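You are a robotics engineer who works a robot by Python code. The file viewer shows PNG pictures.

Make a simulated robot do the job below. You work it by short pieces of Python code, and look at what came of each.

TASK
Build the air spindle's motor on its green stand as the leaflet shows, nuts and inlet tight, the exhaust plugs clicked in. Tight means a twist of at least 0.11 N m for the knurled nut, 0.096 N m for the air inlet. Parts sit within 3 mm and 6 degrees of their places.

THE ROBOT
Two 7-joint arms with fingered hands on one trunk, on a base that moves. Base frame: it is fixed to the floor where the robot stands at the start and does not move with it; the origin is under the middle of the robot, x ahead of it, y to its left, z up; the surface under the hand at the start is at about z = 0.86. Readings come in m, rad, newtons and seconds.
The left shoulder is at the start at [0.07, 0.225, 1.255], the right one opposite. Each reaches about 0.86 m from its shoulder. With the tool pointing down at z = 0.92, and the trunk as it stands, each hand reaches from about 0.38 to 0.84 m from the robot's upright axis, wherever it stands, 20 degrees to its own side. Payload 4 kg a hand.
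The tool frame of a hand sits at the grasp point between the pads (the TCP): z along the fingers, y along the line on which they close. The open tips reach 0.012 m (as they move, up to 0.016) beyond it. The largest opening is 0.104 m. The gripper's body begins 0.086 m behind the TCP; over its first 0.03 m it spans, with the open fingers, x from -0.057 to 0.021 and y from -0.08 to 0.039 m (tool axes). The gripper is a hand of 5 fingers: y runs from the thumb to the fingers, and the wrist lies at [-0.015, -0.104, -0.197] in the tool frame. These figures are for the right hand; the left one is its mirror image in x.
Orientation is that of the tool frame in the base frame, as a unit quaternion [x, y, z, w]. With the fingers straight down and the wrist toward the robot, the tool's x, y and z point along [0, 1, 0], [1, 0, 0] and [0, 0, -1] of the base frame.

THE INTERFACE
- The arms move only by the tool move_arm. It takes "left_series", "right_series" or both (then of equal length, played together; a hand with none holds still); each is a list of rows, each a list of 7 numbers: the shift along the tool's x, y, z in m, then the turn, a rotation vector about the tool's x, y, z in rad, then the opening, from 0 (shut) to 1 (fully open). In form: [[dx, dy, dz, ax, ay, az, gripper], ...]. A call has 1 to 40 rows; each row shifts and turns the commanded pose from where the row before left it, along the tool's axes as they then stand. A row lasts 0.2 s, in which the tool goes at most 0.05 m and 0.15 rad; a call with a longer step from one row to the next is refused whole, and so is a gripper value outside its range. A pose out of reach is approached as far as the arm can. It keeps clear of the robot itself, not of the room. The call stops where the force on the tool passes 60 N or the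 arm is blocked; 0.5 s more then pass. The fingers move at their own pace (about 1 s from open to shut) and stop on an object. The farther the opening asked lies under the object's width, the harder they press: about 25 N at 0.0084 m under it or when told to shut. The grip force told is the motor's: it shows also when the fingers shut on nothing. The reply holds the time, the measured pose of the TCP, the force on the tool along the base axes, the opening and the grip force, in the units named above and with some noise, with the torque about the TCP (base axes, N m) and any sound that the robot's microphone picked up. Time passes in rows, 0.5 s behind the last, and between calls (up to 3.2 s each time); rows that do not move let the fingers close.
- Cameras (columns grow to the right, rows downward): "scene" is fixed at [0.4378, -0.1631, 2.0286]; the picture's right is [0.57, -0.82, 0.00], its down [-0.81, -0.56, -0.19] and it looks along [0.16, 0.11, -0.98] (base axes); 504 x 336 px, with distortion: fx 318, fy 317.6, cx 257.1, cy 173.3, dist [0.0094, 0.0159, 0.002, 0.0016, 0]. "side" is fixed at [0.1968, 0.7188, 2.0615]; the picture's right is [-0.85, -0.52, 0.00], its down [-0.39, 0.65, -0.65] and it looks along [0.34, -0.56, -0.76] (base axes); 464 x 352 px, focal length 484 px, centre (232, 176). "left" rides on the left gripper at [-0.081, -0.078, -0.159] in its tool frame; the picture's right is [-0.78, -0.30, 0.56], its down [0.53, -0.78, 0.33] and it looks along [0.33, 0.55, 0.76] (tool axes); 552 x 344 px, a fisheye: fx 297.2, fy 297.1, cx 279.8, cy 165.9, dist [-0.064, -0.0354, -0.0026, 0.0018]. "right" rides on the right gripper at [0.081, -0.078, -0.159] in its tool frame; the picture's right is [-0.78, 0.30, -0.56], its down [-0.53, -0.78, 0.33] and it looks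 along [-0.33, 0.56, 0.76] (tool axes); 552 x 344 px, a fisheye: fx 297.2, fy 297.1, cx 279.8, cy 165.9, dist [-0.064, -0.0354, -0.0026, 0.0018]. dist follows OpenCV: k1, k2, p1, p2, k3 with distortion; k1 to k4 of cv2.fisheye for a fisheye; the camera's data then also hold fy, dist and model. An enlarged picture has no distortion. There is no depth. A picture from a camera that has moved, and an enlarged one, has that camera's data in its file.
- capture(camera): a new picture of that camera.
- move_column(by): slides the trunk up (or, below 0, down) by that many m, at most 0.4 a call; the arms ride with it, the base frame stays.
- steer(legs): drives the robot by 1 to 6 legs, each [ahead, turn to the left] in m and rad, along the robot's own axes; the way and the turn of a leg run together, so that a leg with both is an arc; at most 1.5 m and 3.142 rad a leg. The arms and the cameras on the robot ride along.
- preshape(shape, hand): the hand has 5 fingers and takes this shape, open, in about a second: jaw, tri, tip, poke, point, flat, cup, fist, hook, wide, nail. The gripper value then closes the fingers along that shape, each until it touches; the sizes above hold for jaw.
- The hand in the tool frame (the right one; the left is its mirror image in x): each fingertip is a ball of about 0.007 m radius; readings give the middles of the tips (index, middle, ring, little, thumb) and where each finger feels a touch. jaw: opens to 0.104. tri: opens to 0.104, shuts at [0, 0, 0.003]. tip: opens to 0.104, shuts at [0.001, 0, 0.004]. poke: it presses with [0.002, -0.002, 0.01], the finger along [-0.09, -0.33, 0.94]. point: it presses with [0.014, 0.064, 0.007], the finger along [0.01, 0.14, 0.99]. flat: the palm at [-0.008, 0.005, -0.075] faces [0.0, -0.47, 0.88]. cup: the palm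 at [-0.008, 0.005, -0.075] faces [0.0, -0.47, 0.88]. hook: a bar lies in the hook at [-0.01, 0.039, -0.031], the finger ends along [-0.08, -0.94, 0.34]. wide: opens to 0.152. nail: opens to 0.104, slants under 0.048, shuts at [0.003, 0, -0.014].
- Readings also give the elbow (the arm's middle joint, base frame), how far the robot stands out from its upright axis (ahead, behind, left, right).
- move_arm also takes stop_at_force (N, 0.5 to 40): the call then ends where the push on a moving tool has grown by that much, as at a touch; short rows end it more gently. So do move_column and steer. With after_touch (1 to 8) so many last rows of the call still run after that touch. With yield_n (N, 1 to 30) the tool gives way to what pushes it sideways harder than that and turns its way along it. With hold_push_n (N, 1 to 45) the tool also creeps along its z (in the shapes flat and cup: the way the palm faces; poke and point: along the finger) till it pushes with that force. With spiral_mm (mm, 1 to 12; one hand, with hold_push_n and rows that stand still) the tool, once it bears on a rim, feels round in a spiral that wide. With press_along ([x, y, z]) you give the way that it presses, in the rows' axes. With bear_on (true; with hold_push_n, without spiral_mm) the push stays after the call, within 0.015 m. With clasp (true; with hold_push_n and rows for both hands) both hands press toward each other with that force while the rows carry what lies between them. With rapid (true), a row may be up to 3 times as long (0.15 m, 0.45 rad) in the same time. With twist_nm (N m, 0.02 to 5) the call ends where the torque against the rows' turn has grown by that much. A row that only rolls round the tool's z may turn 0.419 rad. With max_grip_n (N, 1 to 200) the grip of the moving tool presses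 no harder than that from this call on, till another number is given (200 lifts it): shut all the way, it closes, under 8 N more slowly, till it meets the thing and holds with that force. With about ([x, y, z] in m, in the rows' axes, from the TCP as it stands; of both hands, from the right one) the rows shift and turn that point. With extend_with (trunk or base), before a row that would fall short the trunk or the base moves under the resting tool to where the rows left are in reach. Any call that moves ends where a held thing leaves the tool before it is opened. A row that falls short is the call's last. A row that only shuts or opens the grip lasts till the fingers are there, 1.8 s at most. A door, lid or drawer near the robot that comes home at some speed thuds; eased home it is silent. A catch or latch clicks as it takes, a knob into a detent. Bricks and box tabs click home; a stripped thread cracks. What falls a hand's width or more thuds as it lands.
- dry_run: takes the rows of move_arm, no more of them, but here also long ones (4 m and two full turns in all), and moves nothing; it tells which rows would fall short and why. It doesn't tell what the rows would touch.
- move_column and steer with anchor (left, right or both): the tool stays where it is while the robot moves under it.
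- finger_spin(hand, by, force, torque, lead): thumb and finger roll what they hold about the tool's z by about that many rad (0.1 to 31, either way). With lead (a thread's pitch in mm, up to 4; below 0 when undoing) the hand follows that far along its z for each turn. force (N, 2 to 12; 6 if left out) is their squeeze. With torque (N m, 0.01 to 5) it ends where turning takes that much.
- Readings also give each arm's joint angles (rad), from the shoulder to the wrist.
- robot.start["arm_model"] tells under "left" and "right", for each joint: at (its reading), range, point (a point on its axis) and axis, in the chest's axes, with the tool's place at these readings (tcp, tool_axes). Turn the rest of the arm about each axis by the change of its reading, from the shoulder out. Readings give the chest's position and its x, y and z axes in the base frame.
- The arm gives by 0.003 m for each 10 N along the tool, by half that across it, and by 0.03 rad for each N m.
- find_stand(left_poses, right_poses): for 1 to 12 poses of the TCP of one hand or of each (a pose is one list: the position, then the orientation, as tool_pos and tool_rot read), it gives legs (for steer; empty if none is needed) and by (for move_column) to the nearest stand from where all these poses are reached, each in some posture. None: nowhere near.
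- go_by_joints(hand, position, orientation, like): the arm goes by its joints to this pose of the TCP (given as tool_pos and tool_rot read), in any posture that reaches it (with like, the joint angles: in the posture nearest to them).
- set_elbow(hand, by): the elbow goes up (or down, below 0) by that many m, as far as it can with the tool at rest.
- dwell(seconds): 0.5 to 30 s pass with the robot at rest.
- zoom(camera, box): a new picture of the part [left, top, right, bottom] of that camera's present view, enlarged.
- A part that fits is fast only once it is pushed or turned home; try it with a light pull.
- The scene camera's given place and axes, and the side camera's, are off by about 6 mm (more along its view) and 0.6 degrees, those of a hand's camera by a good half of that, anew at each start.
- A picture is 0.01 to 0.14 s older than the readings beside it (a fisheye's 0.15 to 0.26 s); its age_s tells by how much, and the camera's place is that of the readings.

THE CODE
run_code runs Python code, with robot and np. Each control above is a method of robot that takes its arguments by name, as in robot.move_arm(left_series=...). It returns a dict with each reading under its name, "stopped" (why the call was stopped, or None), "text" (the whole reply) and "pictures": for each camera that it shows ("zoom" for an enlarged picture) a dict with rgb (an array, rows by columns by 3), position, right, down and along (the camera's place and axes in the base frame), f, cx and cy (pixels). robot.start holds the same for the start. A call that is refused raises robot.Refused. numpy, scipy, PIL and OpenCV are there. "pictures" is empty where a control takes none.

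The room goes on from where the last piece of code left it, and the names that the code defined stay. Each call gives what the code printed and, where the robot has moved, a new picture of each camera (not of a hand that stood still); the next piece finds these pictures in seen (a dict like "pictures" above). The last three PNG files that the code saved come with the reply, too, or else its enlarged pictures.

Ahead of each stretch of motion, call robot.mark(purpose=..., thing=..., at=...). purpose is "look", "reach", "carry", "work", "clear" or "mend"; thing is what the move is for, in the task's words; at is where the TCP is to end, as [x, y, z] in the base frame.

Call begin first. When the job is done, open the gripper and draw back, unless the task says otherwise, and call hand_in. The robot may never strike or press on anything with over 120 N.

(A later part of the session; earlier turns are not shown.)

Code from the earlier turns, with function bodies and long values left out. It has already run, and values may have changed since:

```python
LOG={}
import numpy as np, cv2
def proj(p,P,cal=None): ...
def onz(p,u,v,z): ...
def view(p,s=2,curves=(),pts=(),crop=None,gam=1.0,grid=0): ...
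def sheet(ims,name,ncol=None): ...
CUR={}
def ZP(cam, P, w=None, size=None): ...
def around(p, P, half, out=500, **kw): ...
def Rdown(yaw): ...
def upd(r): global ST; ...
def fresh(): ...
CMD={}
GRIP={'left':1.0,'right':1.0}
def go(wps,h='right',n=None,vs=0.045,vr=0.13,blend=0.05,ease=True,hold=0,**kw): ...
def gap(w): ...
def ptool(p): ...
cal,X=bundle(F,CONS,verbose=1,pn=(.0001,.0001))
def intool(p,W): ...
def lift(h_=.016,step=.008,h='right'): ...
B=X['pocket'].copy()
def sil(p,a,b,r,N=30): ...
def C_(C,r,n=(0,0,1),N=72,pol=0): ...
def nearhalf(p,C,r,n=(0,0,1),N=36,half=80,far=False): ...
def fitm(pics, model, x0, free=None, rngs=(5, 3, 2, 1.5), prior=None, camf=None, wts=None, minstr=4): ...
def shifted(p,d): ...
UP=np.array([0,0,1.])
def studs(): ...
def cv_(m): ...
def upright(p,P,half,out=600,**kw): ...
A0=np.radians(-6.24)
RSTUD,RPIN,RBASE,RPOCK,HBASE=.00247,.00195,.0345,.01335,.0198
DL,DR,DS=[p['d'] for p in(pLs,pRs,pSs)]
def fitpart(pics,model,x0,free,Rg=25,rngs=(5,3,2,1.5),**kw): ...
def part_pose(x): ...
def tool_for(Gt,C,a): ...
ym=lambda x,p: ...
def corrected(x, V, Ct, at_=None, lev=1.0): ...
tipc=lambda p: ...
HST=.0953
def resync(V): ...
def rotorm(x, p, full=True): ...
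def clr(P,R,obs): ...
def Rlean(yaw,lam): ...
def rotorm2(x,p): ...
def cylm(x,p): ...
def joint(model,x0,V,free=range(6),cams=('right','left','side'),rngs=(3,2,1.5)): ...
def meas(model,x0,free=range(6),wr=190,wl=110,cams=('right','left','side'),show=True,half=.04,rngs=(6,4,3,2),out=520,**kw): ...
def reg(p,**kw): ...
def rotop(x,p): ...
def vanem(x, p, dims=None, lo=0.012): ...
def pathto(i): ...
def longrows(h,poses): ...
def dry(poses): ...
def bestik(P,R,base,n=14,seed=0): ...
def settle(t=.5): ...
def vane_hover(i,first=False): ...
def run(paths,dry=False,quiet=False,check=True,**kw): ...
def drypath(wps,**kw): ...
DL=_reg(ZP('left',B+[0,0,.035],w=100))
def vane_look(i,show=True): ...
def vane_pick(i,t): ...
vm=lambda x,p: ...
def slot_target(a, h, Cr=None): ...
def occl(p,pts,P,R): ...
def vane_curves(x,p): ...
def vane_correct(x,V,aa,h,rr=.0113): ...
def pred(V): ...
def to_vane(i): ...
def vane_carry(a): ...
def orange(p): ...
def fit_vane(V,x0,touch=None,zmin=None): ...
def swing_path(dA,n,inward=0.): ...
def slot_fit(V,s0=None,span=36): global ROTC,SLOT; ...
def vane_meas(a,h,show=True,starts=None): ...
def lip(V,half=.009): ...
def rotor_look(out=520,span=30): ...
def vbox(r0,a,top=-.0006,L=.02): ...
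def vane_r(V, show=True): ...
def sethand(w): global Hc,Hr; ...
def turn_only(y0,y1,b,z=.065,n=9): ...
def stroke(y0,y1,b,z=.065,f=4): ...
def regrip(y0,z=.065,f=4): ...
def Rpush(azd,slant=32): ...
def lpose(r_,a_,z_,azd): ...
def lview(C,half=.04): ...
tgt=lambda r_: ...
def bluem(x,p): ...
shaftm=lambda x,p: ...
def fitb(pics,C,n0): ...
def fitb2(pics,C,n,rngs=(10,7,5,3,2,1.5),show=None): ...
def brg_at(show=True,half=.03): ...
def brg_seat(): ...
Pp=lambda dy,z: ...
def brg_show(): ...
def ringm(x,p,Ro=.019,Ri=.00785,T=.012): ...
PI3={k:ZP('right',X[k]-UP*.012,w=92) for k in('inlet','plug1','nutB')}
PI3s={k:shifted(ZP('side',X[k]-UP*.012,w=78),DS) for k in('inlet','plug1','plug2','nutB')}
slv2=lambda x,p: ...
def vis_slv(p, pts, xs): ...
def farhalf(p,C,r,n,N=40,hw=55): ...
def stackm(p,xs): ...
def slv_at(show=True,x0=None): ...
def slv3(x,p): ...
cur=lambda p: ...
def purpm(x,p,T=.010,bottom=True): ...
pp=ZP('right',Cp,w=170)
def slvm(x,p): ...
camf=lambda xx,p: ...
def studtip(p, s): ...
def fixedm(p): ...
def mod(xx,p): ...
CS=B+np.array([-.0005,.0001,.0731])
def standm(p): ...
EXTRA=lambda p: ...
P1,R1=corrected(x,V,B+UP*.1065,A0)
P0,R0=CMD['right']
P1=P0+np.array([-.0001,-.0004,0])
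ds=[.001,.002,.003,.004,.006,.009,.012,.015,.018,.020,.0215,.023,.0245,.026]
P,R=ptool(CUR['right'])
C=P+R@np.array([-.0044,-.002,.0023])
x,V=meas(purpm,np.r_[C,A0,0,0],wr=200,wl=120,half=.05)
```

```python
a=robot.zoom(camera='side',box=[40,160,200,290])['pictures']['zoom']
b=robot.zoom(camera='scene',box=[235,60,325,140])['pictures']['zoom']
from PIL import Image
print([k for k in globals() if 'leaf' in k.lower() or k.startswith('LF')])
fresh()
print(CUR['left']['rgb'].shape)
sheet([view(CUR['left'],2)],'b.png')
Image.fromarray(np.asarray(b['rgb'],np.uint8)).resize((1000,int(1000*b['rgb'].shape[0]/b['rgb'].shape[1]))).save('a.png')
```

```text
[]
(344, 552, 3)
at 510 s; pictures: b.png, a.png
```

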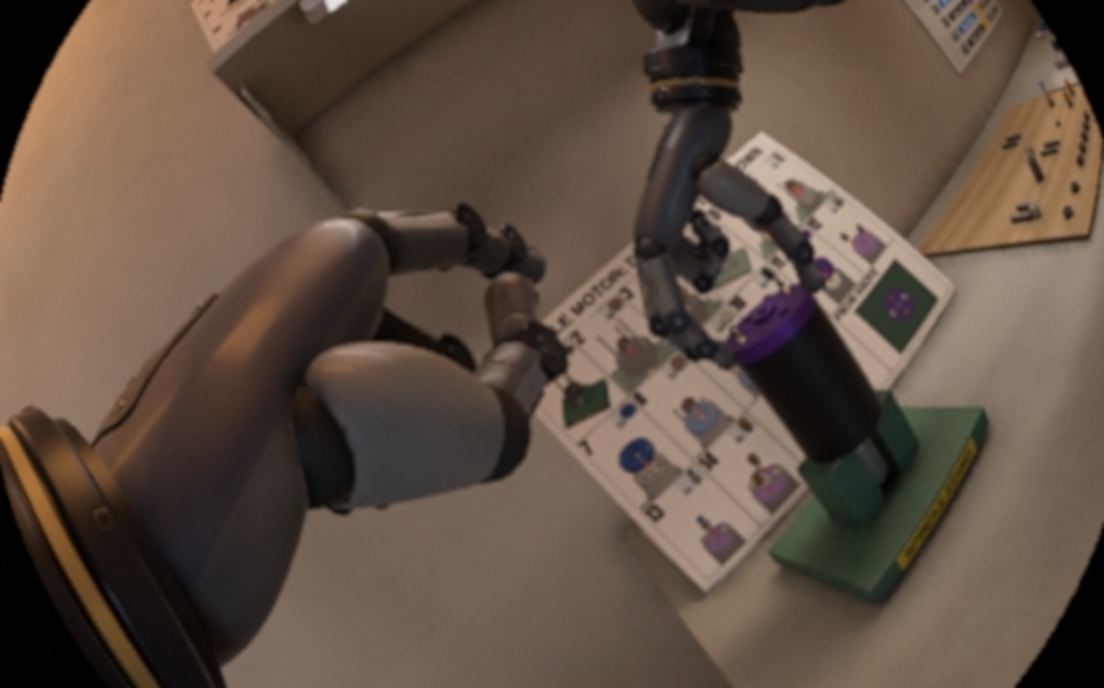

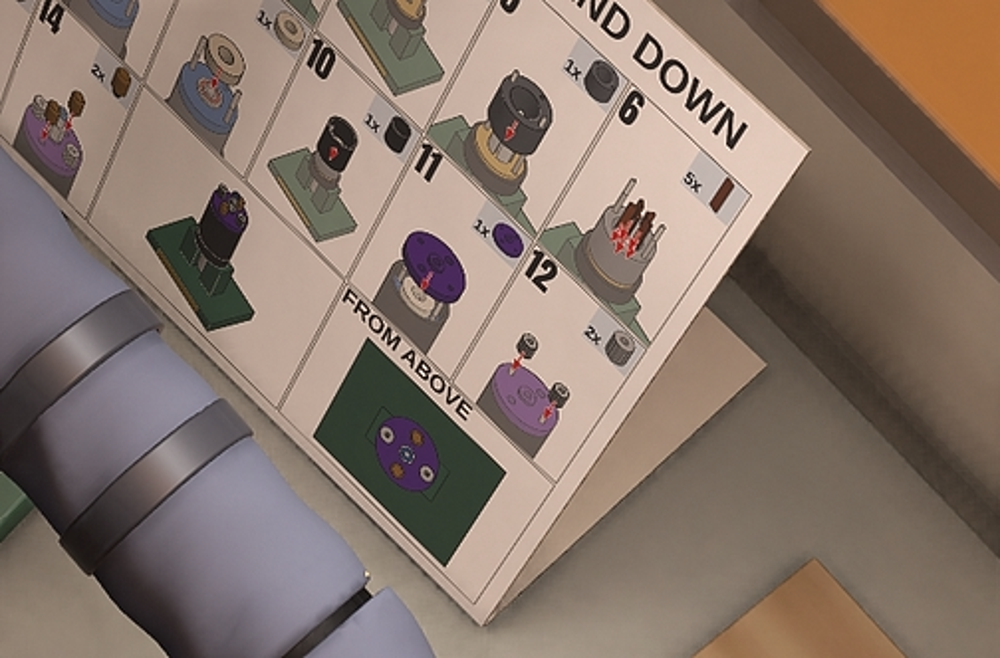

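```python
ims=[]
for k in('nutA','nutB'):
    p=shifted(ZP('side',X[k],w=70),DS); 
    cs=[C_(X[k],.00735),C_(X[k]-UP*.0157,.00735)]
    ims.append(around(p,X[k],.07,600,gam=.7,curves=cv_(cs+[(np.linspace(X[k],X[k]+[.03,0,0],10)-UP*.0157,)+tuple(cs[0][1:])]) if False else cv_(cs)))
ims.append(view(pp,.9,gam=.7))
sheet(ims,'a.png')
print(type(C_(B,.01)), [type(a) for a in C_(B,.01)] if isinstance(C_(B,.01),tuple) else None)
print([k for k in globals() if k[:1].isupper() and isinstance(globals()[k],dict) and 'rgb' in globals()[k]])
```

```text
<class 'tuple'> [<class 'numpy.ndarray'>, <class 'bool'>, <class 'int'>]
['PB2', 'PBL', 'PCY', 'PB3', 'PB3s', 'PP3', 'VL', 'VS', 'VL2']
at 510 s; pictures: a.png
```

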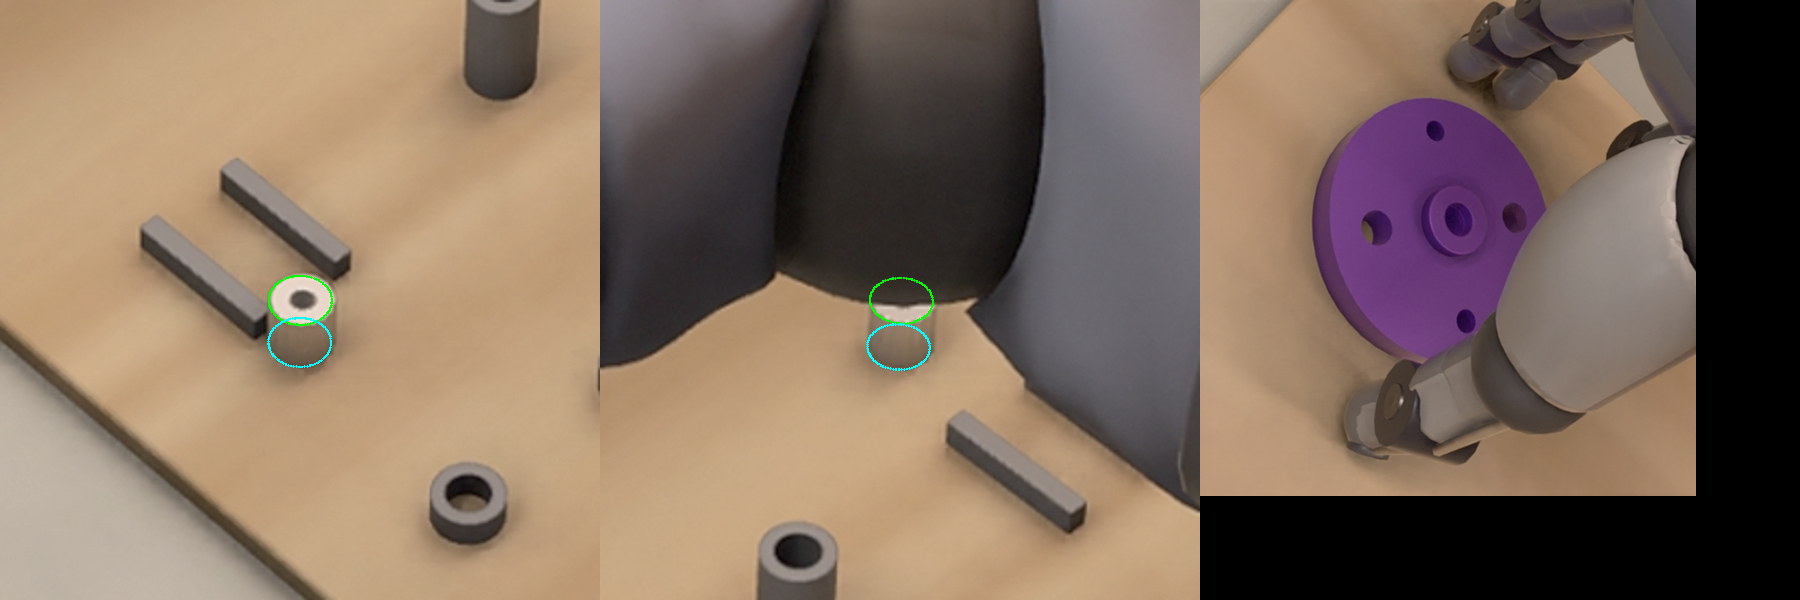

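```python
ZB=.8688
pA=shifted(ZP('side',X['nutA'],w=70),DS)
def unaround(p,P,half,out,u,v,z):
    c=proj(p,P); d=np.linalg.norm(P-p['position']); h=half*p['f']/((P-p['position'])@np.array(p['along']))
    return onz(p,c[0]-h+u*2*h/out,c[1]-h+v*2*h/out,z)
for nm,(u,v) in {'r1end':(257,315),'r1far':(148,222),'r2end':(342,257),'r2far':(228,165)}.items():
    print(nm,np.round((unaround(pA,X['nutA'],.07,600,u,v,ZB+.0055)-X['nutA'])*1e3,1))
def nutm(x,p,Ro=None,T=None,Ri=None):
    n=np.array([x[4],x[5],1.]);n/=np.linalg.norm(n); C=x[:3]
    Ro=x[6] if len(x)>6 else RN; T=x[7] if len(x)>6 else TN; Ri=x[8] if len(x)>6 else RNI
    return [C_(C,Ro,n,48),C_(C,Ri,n,24),nearhalf(p,C-n*T,Ro,n,24,70)]+sil(p,C-n*.002,C-n*(T-.002),Ro,10)
pB=PI3['nutB']; pBs=PI3s['nutB']
xn,q=fitpart([pB,pBs],nutm,np.r_[X['nutB'],0,0,0,.00735,.016,.0028],(0,1,2,6,7,8)); print(xn,q)
xa,q=fitpart([pA],nutm,np.r_[X['nutA'][:2],xn[2],0,0,0,xn[6:]],(0,1)); print(xa,q)
sheet([around(pB,xn[:3],.02,600,curves=cv_(nutm(xn,pB)),gam=.8),around(pB,xn[:3],.02,600,gam=.8),around(pA,xa[:3],.02,600,curves=cv_(nutm(xa,pA)),gam=.8)],'a.png')
```

```text
r1end [ 10.5   2.  -10.2]
r1far [ 47.3  -8.6 -10.2]
r2end [  2.5 -23.5 -10.2]
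r2far [ 40.4 -33.6 -10.2]
[ 0.7055 -0.291   0.8847  0.      0.      0.      0.0073  0.0164  0.003 ] [(0.33, 69, 85), (0.28, 95, 110)]
[ 0.678  -0.1004  0.8847  0.      0.      0.      0.0073  0.0164  0.003 ] [(0.2, 94, 99)]
at 510 s; pictures: a.png
```

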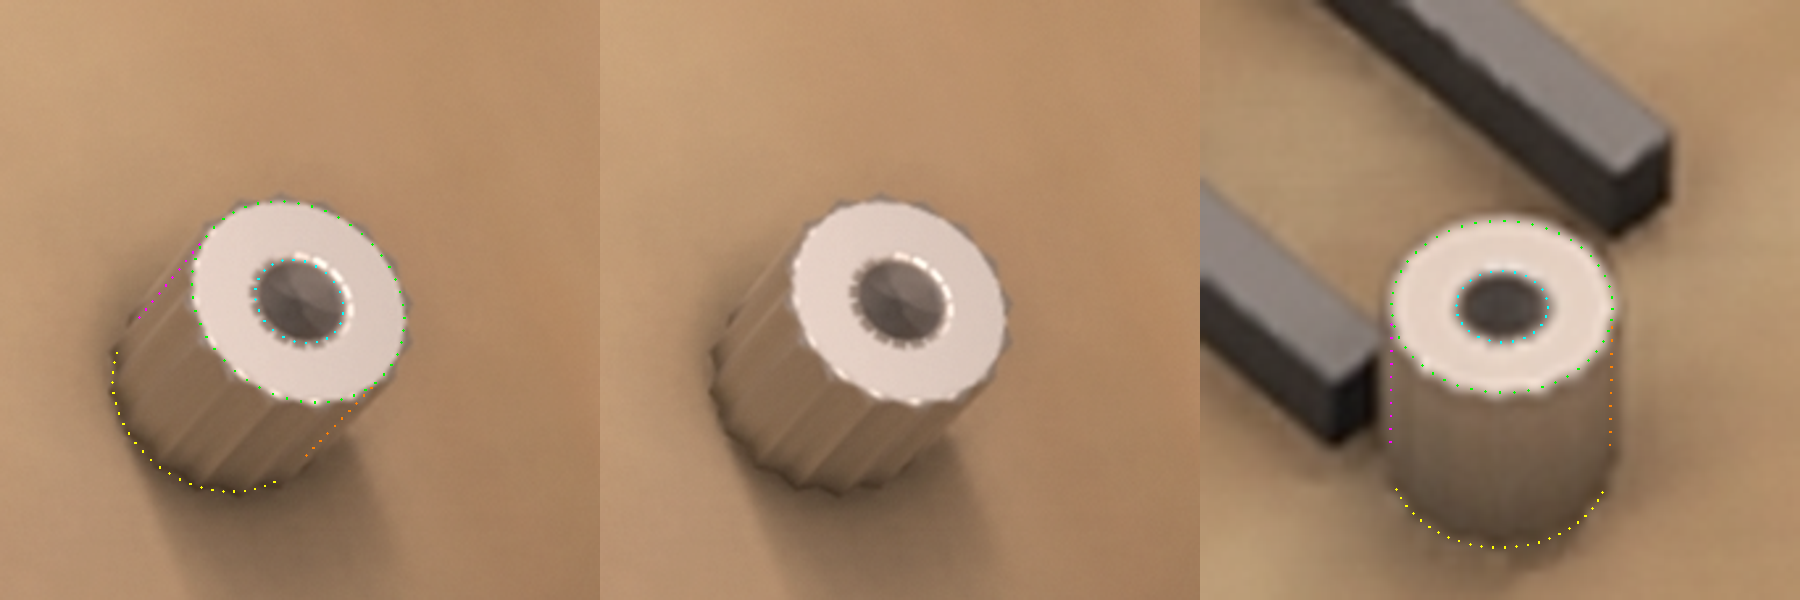

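```python
RN,TN,RNI=.00735,.0162,.003
X['nutA']=xa[:3].copy(); X['nutB']=xn[:3].copy()
robot.mark(purpose='clear',thing='purple cap',at=[0.746,0.288,1.115])
fresh(); P0,R0=ptool(CUR['right']); CMD['right']=(P0,R0); g=gap(.086)
r=run({'right':[(P0,R0,g)]*2})
r=go([(P0+UP*.065,R0,g)],vs=.03)
upd(robot.preshape(shape='tip',hand='right')); GRIP['right']=1.0
Rk=Rdown(57); Ph=X['nutA']-Rk@np.array([.001,-.0005,.026]); g=gap(.027)
robot.mark(purpose='reach',thing='knurled nut',at=list(np.round(Ph-UP*.027,4)))
r=go([(np.array([.725,.15,1.11]),Rdown(56),.7),(np.array([.68,-.085,1.0]),Rk,g),(Ph+UP*.02,Rk,g),(Ph,Rk,g)],hold=3,blend=.04)
print(r['right_fingertips'])
fresh(); pn=ZP('right',X['nutA'],w=92); pns=shifted(ZP('side',X['nutA']),DS)
x1,q=fitpart([pn],nutm,np.r_[X['nutA'],0,0,0],(0,1)); print(x1[:3],q,'in tool',intool(pn,x1[:3])*1e3)
x2,q=fitpart([pn,pns],nutm,np.r_[X['nutA'],0,0,0],(0,1,2)); print(x2[:3],q,'in tool',intool(pn,x2[:3])*1e3)
sheet([view(pn,1.2,curves=cv_(nutm(x2,pn)),gam=.7),around(pns,X['nutA'],.05,660,curves=cv_(nutm(x2,pns)),gam=.7)],'a.png')
```

```text
right P [0.7465 0.2888 1.0518] yaw 54.7 err [-0.6  1.   0.5] [ 0.04  0.13 -0.04] F [0.4, -0.9, 0.6] T [-0.03, 0.03, -0.02] gap 0.0886 ff 0.0 cz 1.197 right_mean force: [0.0, -0.1, 0.41] right joints allow a turn about the tool's z of: [2.793, -1.92]
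right P [0.7456 0.2885 1.1166] yaw 54.7 err [-1.5  0.7  0.3] [ 0.04  0.13 -0.04] F [-0.4, 0.2, 0.1] T [0.04, 0.01, 0.0] gap 0.0886 ff 0.1 cz 1.197 right joints allow a turn about the tool's z of: [2.618, -1.745]
right P [ 0.6794 -0.1018  0.9111] yaw 57.1 err [ 0.3 -1.3  0.4] [ 0.11 -0.03  0.12] F [0.3, 1.1, -0.7] T [0.0, 0.01, 0.04] gap 0.0268 ff 0.1 cz 1.1964 right_mean force: [-0.08, 0.08, -0.15] right joints allow a turn about the tool's z of: [0.175, -2.793]
[[0.0006, 0.0194, 0.004], [-0.0088, -0.0044, -0.0474], [-0.0252, -0.0069, -0.0554], [-0.0359, -0.0079, -0.062], [0.0007, -0.0206, 0.0029]]
[ 0.679  -0.1006  0.8847] [(0.43, 47, 65)] in tool [ 2.3368 -0.0997 24.4066]
[ 0.6785 -0.1004  0.8846] [(0.44, 39, 53), (0.43, 76, 102)] in tool [ 2.901  -0.2731 24.5567]
at 517 s; pictures: scene, right, side, a.png
```

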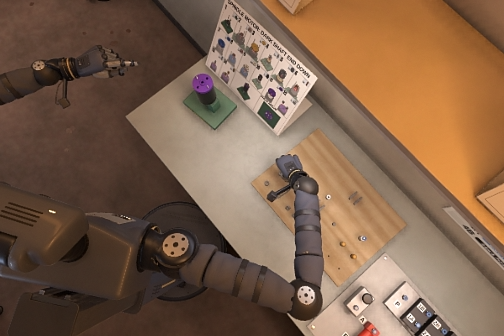

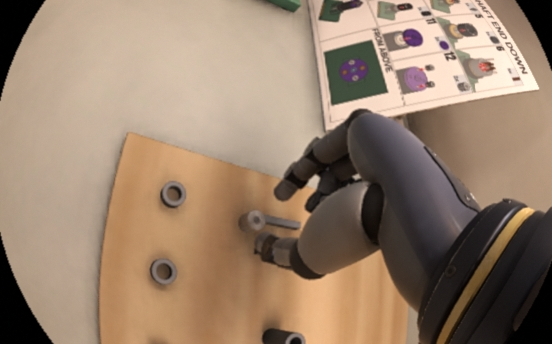

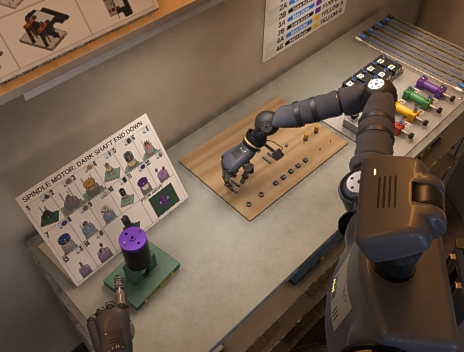

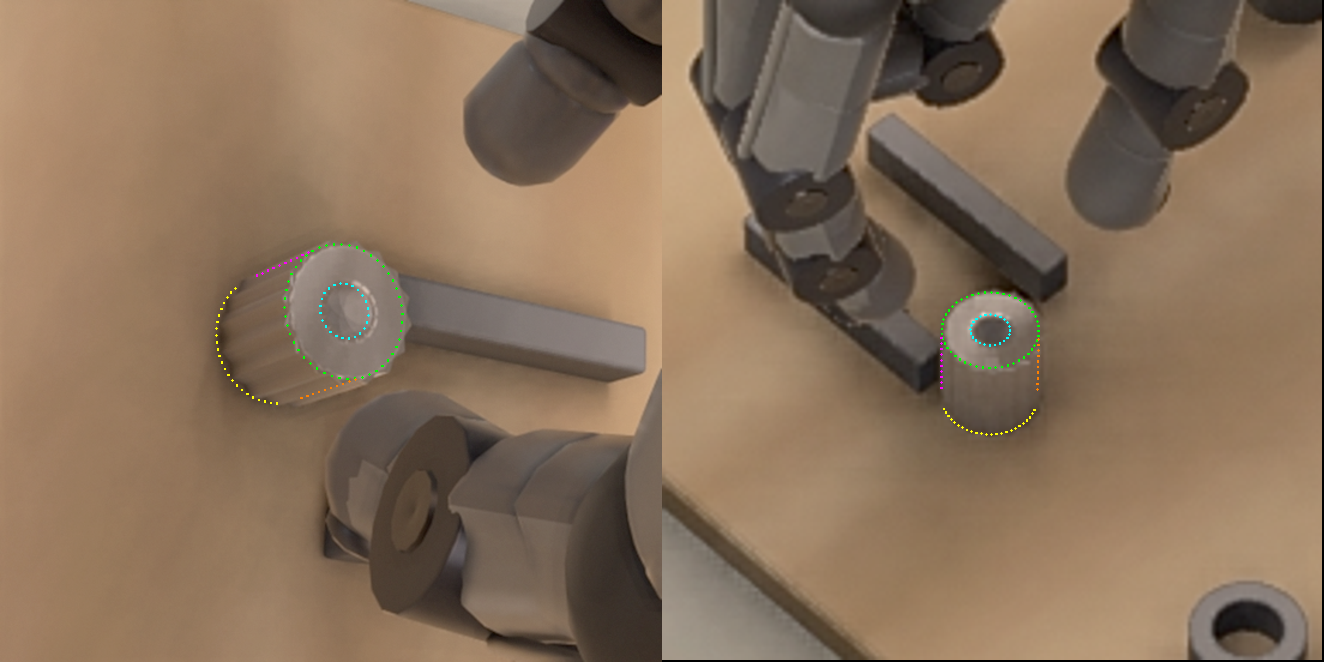

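```python
P0,R0=CMD['right']; it=np.array([.0026,-.0002,.0245]); want=np.array([.0007,-.0005,-.0015])
P1=P0+R0@(it-want); Pm=P0+R0@((it-want)*[1,1,.35])
r=go([(Pm,R0,g),(P1,R0,g)],n=6,hold=2,stop_at_force=3)
def tipsball(p,r_,idx=(0,4)):
    P,R=ptool(p); o=[]
    for i in idx:
        c=P+R@np.array(r_['right_fingertips'][i]); d=c-p['position']; o.append(C_(c,.007,d/np.linalg.norm(d),36))
    return o
fresh(); pn=ZP('right',X['nutA'],w=92); pns=shifted(ZP('side',X['nutA']),DS)
x1,q=fitpart([pn],nutm,np.r_[X['nutA'],0,0,0],(0,1)); print(x1[:3],q,'in tool',intool(pn,x1[:3])*1e3)
x2,q=fitpart([pn,pns],nutm,np.r_[X['nutA'],0,0,0],(0,1,2)); print(x2[:3],q,'in tool',intool(pn,x2[:3])*1e3); print(r['right_fingertips'])
sheet([view(pn,1.2,curves=cv_(nutm(x1,pn)+tipsball(pn,r)),gam=.7),around(pns,X['nutA'],.04,660,curves=cv_(nutm(x2,pns)),gam=.7)],'a.png')
```

```text
right P [ 0.678  -0.0997  0.8846] yaw 57.1 err [ 0.4 -0.4 -0.1] [ 0.11 -0.03  0.12] F [0.3, 0.3, -0.3] T [0.03, -0.01, -0.02] gap 0.0269 ff 0.0 cz 1.1964 right_mean force: [0.52, -0.13, -0.23] right joints allow a turn about the tool's z of: [0.175, -2.793]
[ 0.6801 -0.1001  0.8847] [(0.58, 40, 72)] in tool [-1.3089  0.9045 -0.3062]
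[ 0.6785 -0.0999  0.8861] [(0.43, 32, 50), (0.63, 35, 64)] in tool [ 0.1607  0.1978 -1.6172]
[[0.0006, 0.0194, 0.004], [-0.0088, -0.0044, -0.0474], [-0.0252, -0.0069, -0.0554], [-0.0359, -0.0079, -0.062], [0.0007, -0.0206, 0.0029]]
at 519 s; pictures: scene, right, side, a.png
```

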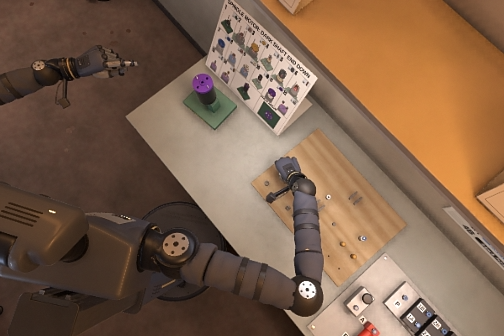

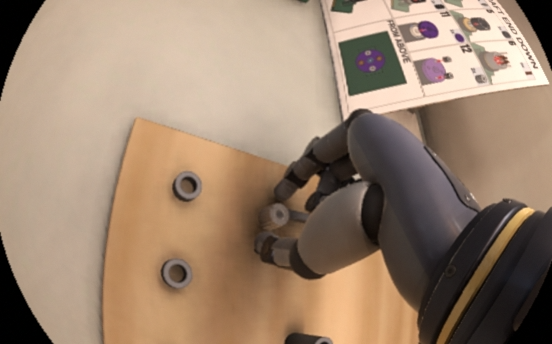

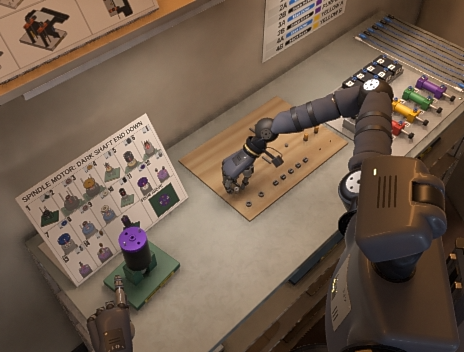

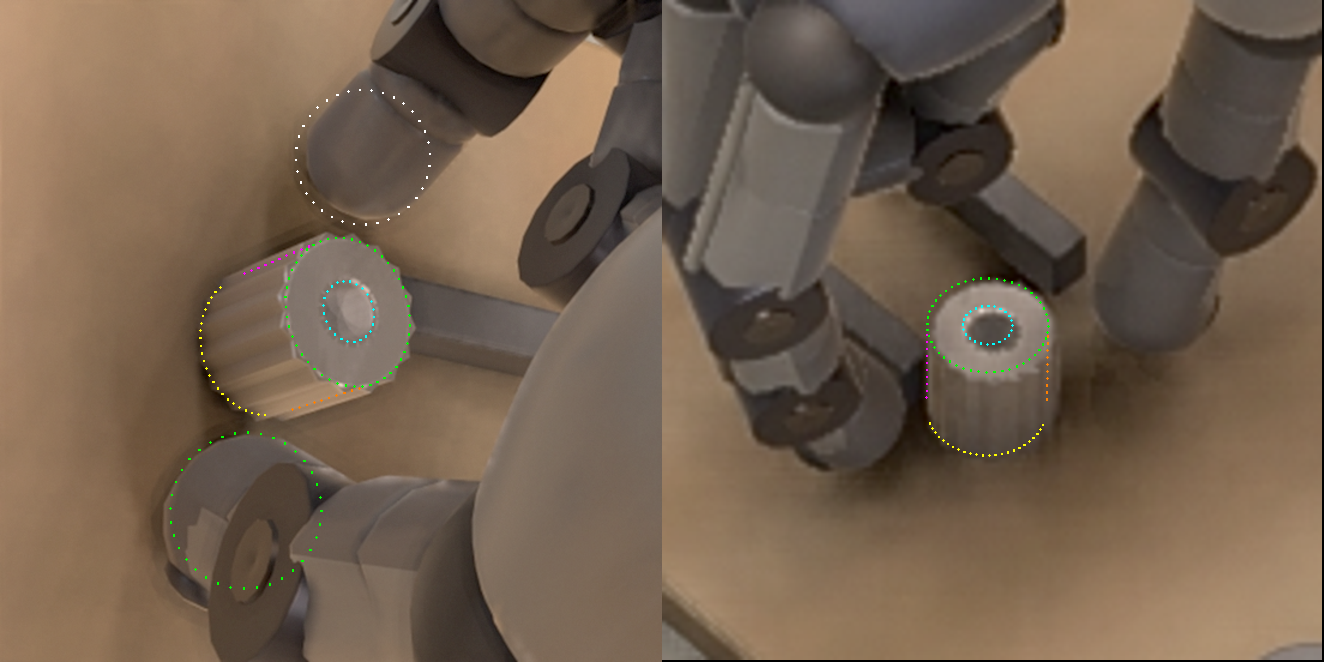

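```python
P0,R0=CMD['right']; P1=P0+R0@np.array([-.0013,.0009,.0012])
r=run({'right':[(P1,R0,g),(P1,R0,g)]},quiet=True)
r=run({'right':[(P1,R0,0.0)]*2},max_grip_n=8)
print(r['right_fingertips'])
robot.mark(purpose='carry',thing='knurled nut',at=list(np.round(studs()[0]+UP*.11,4)))
r=run({'right':lift(.016)+[(P1+UP*.016,R0,0.0)]*2}); print(r['right_fingertips'])
def nut_in_tool(r,z=-.0015):
    fresh(); P,R=ptool(CUR['right']); C=P+R@[0.0007,-.0005,z]; pn=ZP('right',C,w=92); pns=shifted(ZP('side',C),DS)
    x1,q=fitpart([pn],nutm,np.r_[C,0,0,0],(0,1,4,5)); n=np.r_[x1[4:6],1]; print(q,'in tool',intool(pn,x1[:3])*1e3,'n',R.T@n)
    sheet([view(pn,1.2,curves=cv_(nutm(x1,pn)+tipsball(pn,r)),gam=.7),around(pns,C,.04,660,gam=.7)],'a.png'); return x1,pn
x1,pn=nut_in_tool(r)
```

```text
right P [ 0.6794 -0.0989  0.8843] yaw 57.1 err [0.2 0.3 0.8] [ 0.11 -0.03  0.12] F [0.1, -0.7, -0.1] T [-0.01, -0.06, -0.03] gap 0.0124 ff 8.0 cz 1.1964 right_mean force: [-0.15, -0.1, 0.13] right_touch: [[0.0013, 0.0061, 0.0042], -, -, -, [0.0013, -0.0089, 0.0032]] right joints allow a turn about the tool's z of: [0.175, -2.793]
[[0.001, 0.012, 0.0038], [-0.0081, -0.0029, -0.0537], [-0.0251, -0.0065, -0.0626], [-0.036, -0.0074, -0.0682], [0.0001, -0.0136, 0.0028]]
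right P [ 0.6787 -0.099   0.9008] yaw 57.1 err [-0.5  0.2  1.3] [ 0.11 -0.03  0.12] F [1.0, -0.3, -0.9] T [-0.05, 0.04, 0.03] gap 0.0124 ff 8.3 cz 1.1964 right_mean force: [0.11, -0.36, 0.11] right_touch: [[0.0011, 0.0077, 0.0036], -, -, -, [0.0007, -0.0079, 0.0034]] right joints allow a turn about the tool's z of: [0.175, -2.793]
[[0.001, 0.012, 0.0038], [-0.008, -0.0029, -0.0591], [-0.0254, -0.0052, -0.0655], [-0.0371, -0.0065, -0.0693], [0.0001, -0.0136, 0.0028]]
[(0.43, 43, 62)] in tool [ 1.3843 -0.5098 -1.4998] n [-0.0046  0.0145 -1.    ]
at 523 s; pictures: scene, right, side, a.png
```

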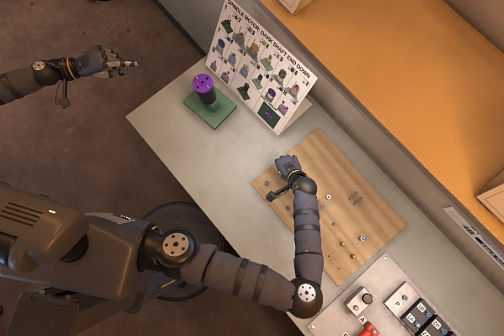

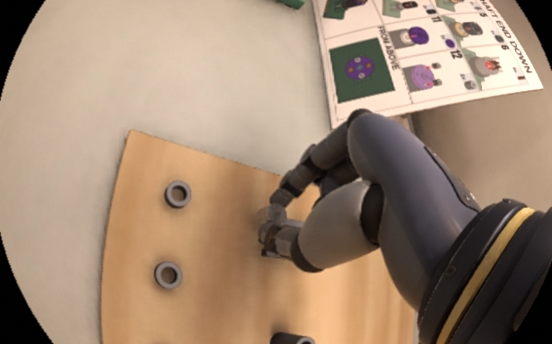

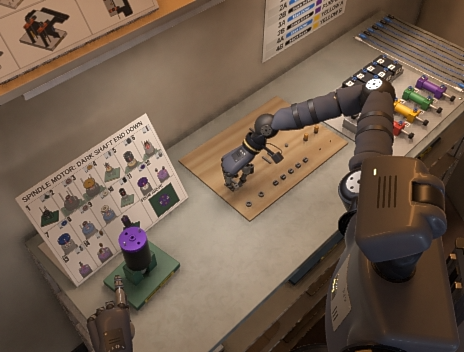

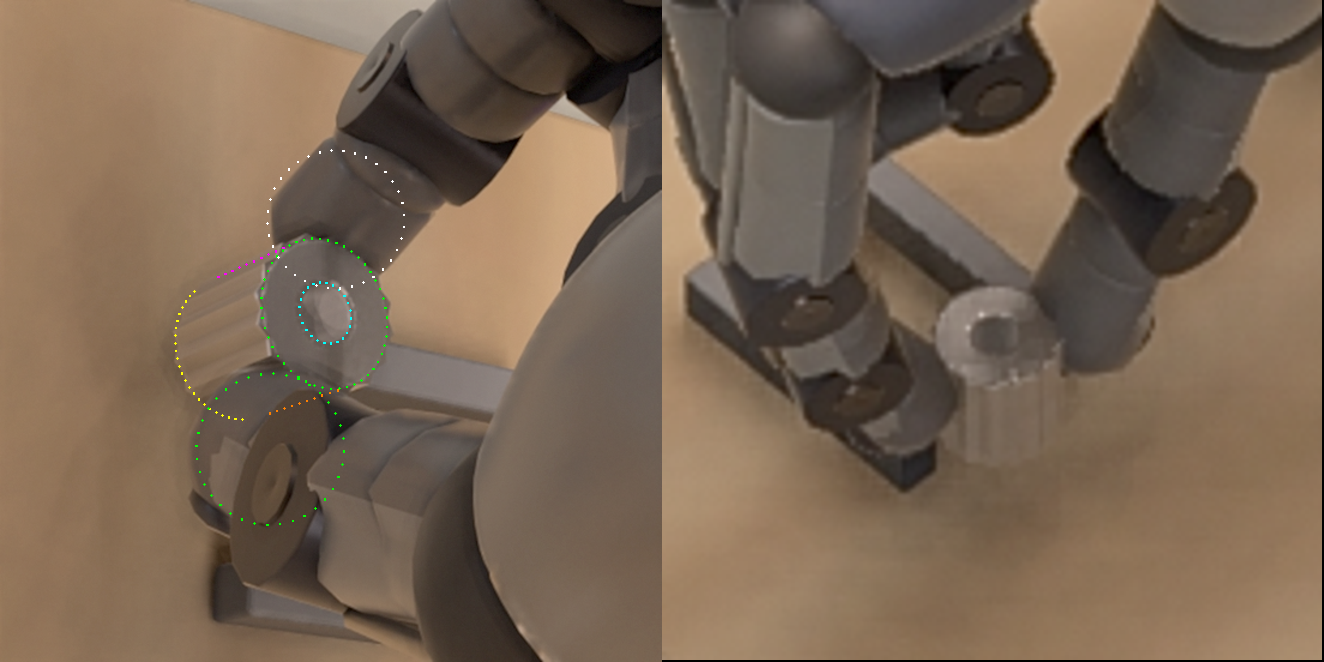

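```python
fresh()
VLs=[shifted(ZP('left',B+UP*.075,w=100),DL),shifted(ZP('left',B+UP*.0,w=110),DL)]; VS=shifted(ZP('side',B+UP*.05,w=78),DS)
def mod(xx,p):
    o=purpm(xx[:6],p)+sil(p,CS-UP*.004,CS-UP*.065,.0344,24)
    for s in studs(): o+=sil(p,s+UP*.085,s+UP*.093,.00235,8)+[nearhalf(p,s+UP*HST,.0016,N=10,half=60,far=True)]
    o+=[nearhalf(p,B-UP*HBASE,RBASE)]+sil(p,B-UP*.018,B-UP*.002,RBASE,10)
    return o
camf=lambda xx,p: shifted(p,xx[6:9]) if p['cam']=='left' else p
xx,q=fitm(VLs+[VS],mod,np.r_[B+UP*.083,A0,0,0,0,0,0],rngs=(8,6,4,3,2,1.5),camf=camf,prior=lambda xx:xx[6:9]/.002*.5)
print(q,(xx[:3]-B)*1e3,np.degrees(xx[3]-A0),np.degrees(xx[4:6]),xx[6:]*1e3)
V2=[camf(xx,p) for p in VLs]
sheet([upright(V2[0],B+UP*.08,.04,620,curves=cv_(mod(xx,V2[0])),gam=.55),upright(V2[0],B+UP*.08,.04,620,gam=.55),around(VS,B+UP*.08,.04,620,curves=cv_(mod(xx,VS)),gam=.55)],'a.png')
```

```text
[(0.17, 327, 359), (0.29, 362, 412), (0.22, 418, 449)] [-0.3057  0.5742 83.5508] -0.5637588100731061 [ 0.194 -0.098] [-1.1115 -0.1961  0.5981]
at 523 s; pictures: a.png
```

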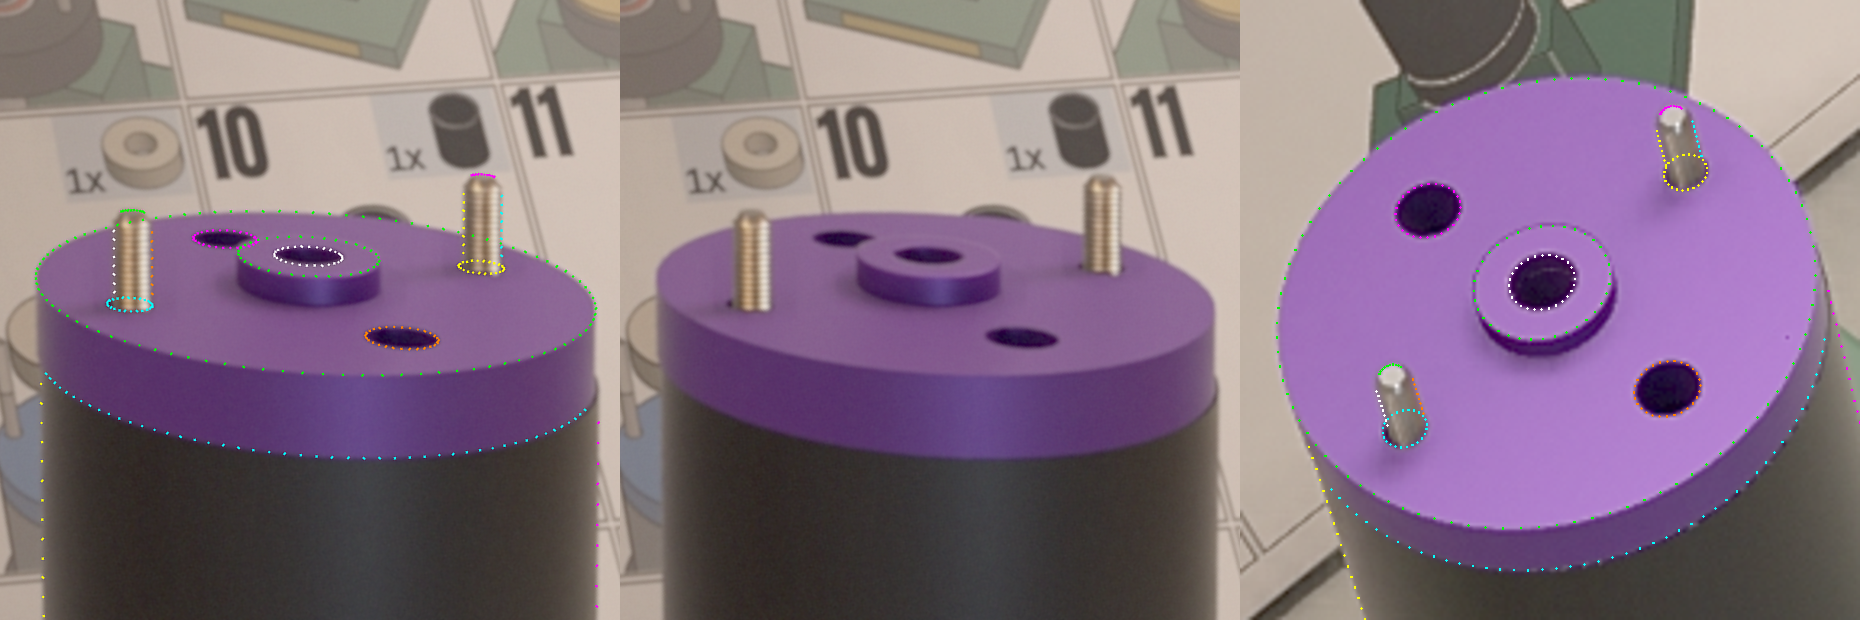

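```python
XC=xx[:6].copy(); XC[4:6]=0
import cv2
from scipy.ndimage import map_coordinates
pz=shifted(shifted(ZP('left',studs()[0]+UP*.089,w=60),DL),xx[6:9])
im=np.asarray(pz['rgb'],float).mean(2)
zs=np.linspace(.084,.094,400); d=pz['position']-studs()[0]; d[2]=0; d/=np.linalg.norm(d)
uv=np.array([proj(pz,studs()[0]+UP*z+d*.0024) for z in zs]); s=map_coordinates(im,[uv[:,1],uv[:,0]],order=1); s-=np.convolve(np.pad(s,30,'edge'),np.ones(61)/61,'valid')
ps_=np.linspace(.5,1.6,111); A=[abs(np.sum(s*np.hanning(400)*np.exp(2j*np.pi*zs*1e3/pp_))) for pp_ in ps_]; print('pitch',ps_[np.argmax(A)])
def standm(p):
    return purpm(XC,p)+sil(p,CS-UP*.004,CS-UP*.065,.0344,16)+[nearhalf(p,B-UP*HBASE,RBASE)]
def capviews(C,wr=130,wl=105,ws=None):
    fresh(); V={}; Cc=B+UP*.085
    for c,w,d in(('right',wr+30,np.zeros(3)),('left',wl,DL),('side',ws,DS)):
        p=shifted(ZP(c,Cc,w=w),d); m=purpm(XC,p)
        if c!='side':
            dd,q=fitm([p],lambda dd,p_:m,np.zeros(3),rngs=(10,7,5,3,2,1.5),camf=lambda dd,p_:shifted(p_,dd),prior=lambda dd:dd/.002*.5); print(c,'reg',np.round(dd*1e3,1),q,end='; '); d=d+dd
        LOG['cap'+c]=shifted(ZP(c,Cc,w=w),d)
        V[c]=shifted(ZP(c,C,w={'right':92,'left':70}.get(c)),d)
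    print(); return V
sheet([upright(pz,studs()[0]+UP*.089,.012,600,gam=.7)],'a.png')
```

```text
pitch 0.8
at 523 s; pictures: a.png
```

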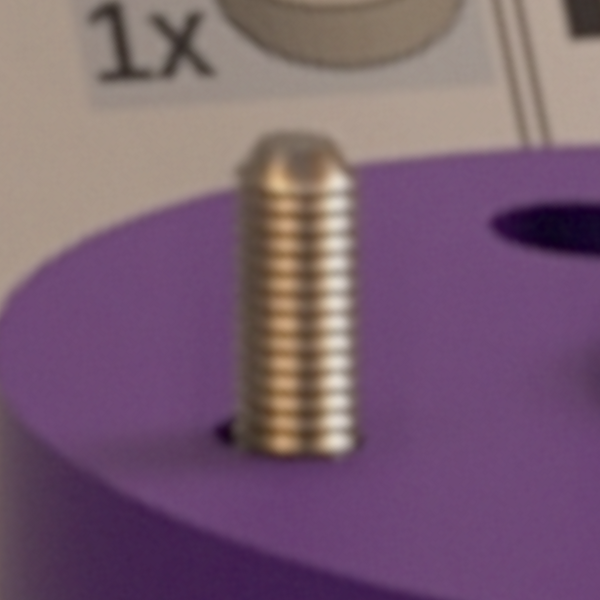

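```python
Gn=np.array([.001,-.0006,-.001]); SL,SR=studs()
Rt=Rdown(55); Ct=SL+UP*(HST+TN+.005); Pt=Ct-Rt@Gn
fresh(); CMD['right']=ptool(CUR['right']); P0,R0=CMD['right']
r=go([(P0+UP*.06,R0,0.0),(np.array([.70,.03,1.06]),Rt,0.0),(np.array([.74,.24,1.115]),Rt,0.0),(Pt+UP*.02,Rt,0.0),(Pt,Rt,0.0)],hold=3,blend=.04,vs=.04)
def nutmeas(C,S,free=(0,1,2,4,5),cams=('right','left','side')):
    V=capviews(C); pp=[V[c] for c in cams]
    x,q=fitpart(pp,nutm,np.r_[C,0,0,0],free,rngs=(8,5,3,2,1.5)); n=part_pose(x)[1][:,2]
    print(q,'top',np.round((x[:3]-S)*1e3,2),'bottom',np.round((x[:3]-n*TN-S)*1e3,2),'tilt',np.round(np.degrees(x[4:6]),1),'in tool',np.round(intool(V['right'],x[:3])*1e3,1))
    Cv=x[:3]-UP*.012; st=lambda p:sil(p,S+UP*.084,S+UP*.093,.0024,8)
    sheet([around(V['right'],Cv,.025,560,curves=cv_(nutm(x,V['right'])+st(V['right'])),gam=.6),upright(V['left'],Cv,.025,560,curves=cv_(nutm(x,V['left'])+st(V['left'])),gam=.6),around(V['side'],Cv,.025,560,curves=cv_(nutm(x,V['side'])+st(V['side'])),gam=.6)],'a.png')
    return x,V
x,V=nutmeas(Ct,SL)
```

```text
right P [0.7547 0.3096 1.079 ] yaw 54.7 err [ 1.8  1.7 -1.4] [-0.22  0.07 -0.28] F [0.3, 0.2, 0.2] T [-0.01, -0.02, -0.04] gap 0.012 ff 8.2 cz 1.196 right_mean force: [0.27, -0.18, -0.42] right_touch: [[0.0008, 0.0077, 0.0039], -, -, -, [0.0015, -0.0077, 0.003]] right joints allow a turn about the tool's z of: [2.443, -1.571]
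right reg [-0.6 -0.7 -1.1] [(0.25, 209, 242)]; left reg [-1.4 -1.   0.8] [(0.3, 244, 276)]; 
[(0.48, 33, 51), (0.45, 58, 77), (0.45, 74, 102)] top [  1.52   0.57 114.82] bottom [ 1.25  0.65 98.63] tilt [ 0.9 -0.3] in tool [ 2.1 -0.7 -2.4]
at 526 s; pictures: scene, right, side, a.png
```

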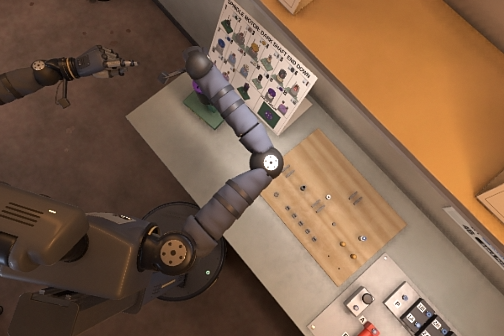

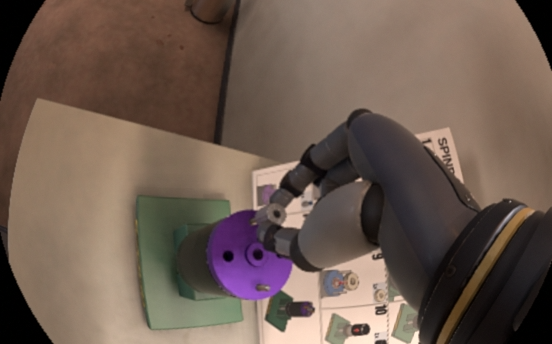

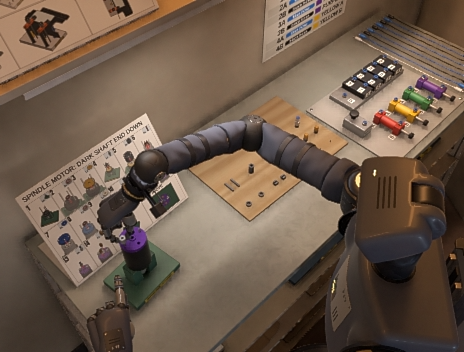

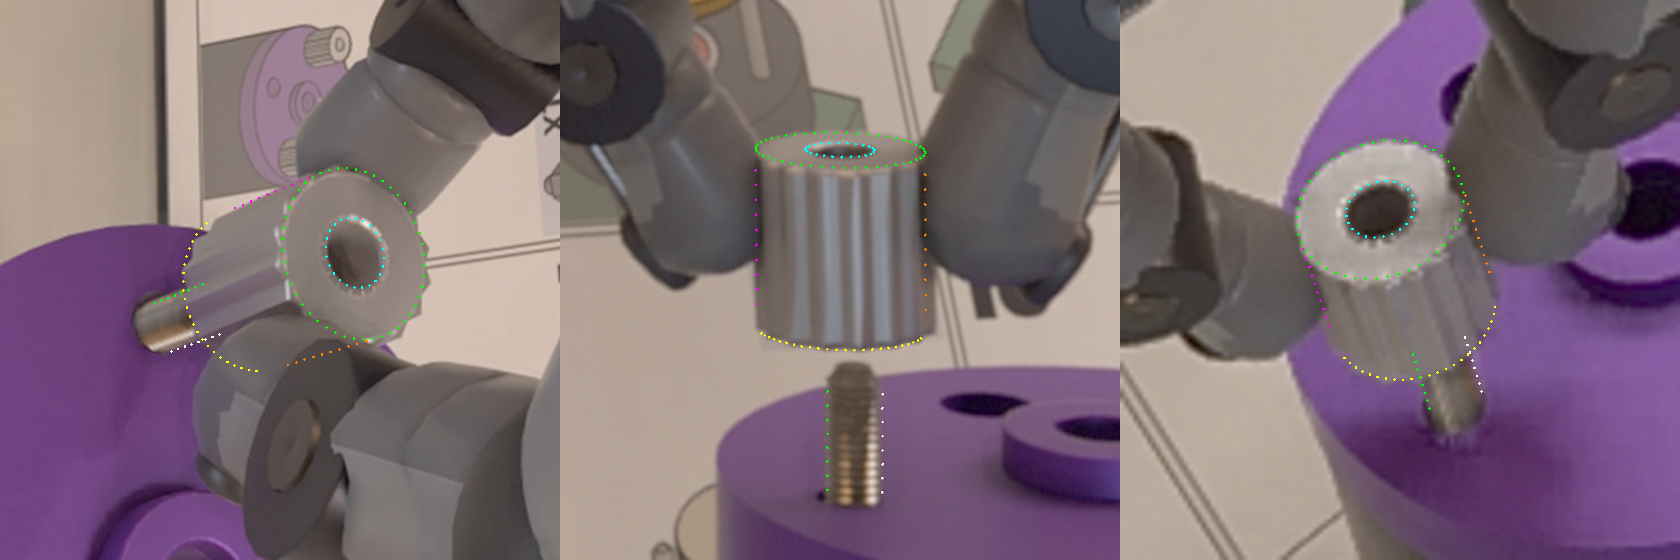

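```python
P0,R0=CMD['right']; P1=P0+np.array([-.0011,-.0004,0])
ds=[0,.001,.002,.003,.004,.005,.006,.007,.008,.009,.010,.011,.012,.013,.014,.015,.016]
r=run({'right':[(P1-UP*d,R0,0.0) for d in ds]},stop_at_force=2.5)
fresh(); P,R=ptool(CUR['right']); x,V=nutmeas(P+R@np.array([.0015,-.0007,-.002]),SL)
```

```text
right P [0.754  0.3081 1.0651] yaw 54.8 err [0. 0. 0.] [-0.11  0.03 -0.17] F [0.0, 0.3, 0.8] T [0.01, -0.03, 0.0] gap 0.012 ff 7.8 cz 1.1959 right_touch: [[0.0006, 0.0072, 0.0038], -, -, -, [0.0012, -0.0082, 0.0034]] right joints allow a turn about the tool's z of: [2.443, -1.571] stopped in row 17 (right hand): the force on the tool changed by as much as was asked; the commanded pose now lies on the row's line, as far along as the tool got
right reg [-0.9 -0.1 -0.4] [(0.24, 174, 206)]; left reg [-1.  -0.2  0.4] [(0.27, 195, 222)]; 
[(0.54, 49, 65), (0.31, 55, 69), (0.22, 88, 99)] top [ -0.36   0.23 102.98] bottom [-0.52  0.39 86.78] tilt [ 0.6 -0.6] in tool [ 1.7 -1.3 -2.7]
at 530 s; pictures: scene, right, side, a.png
```

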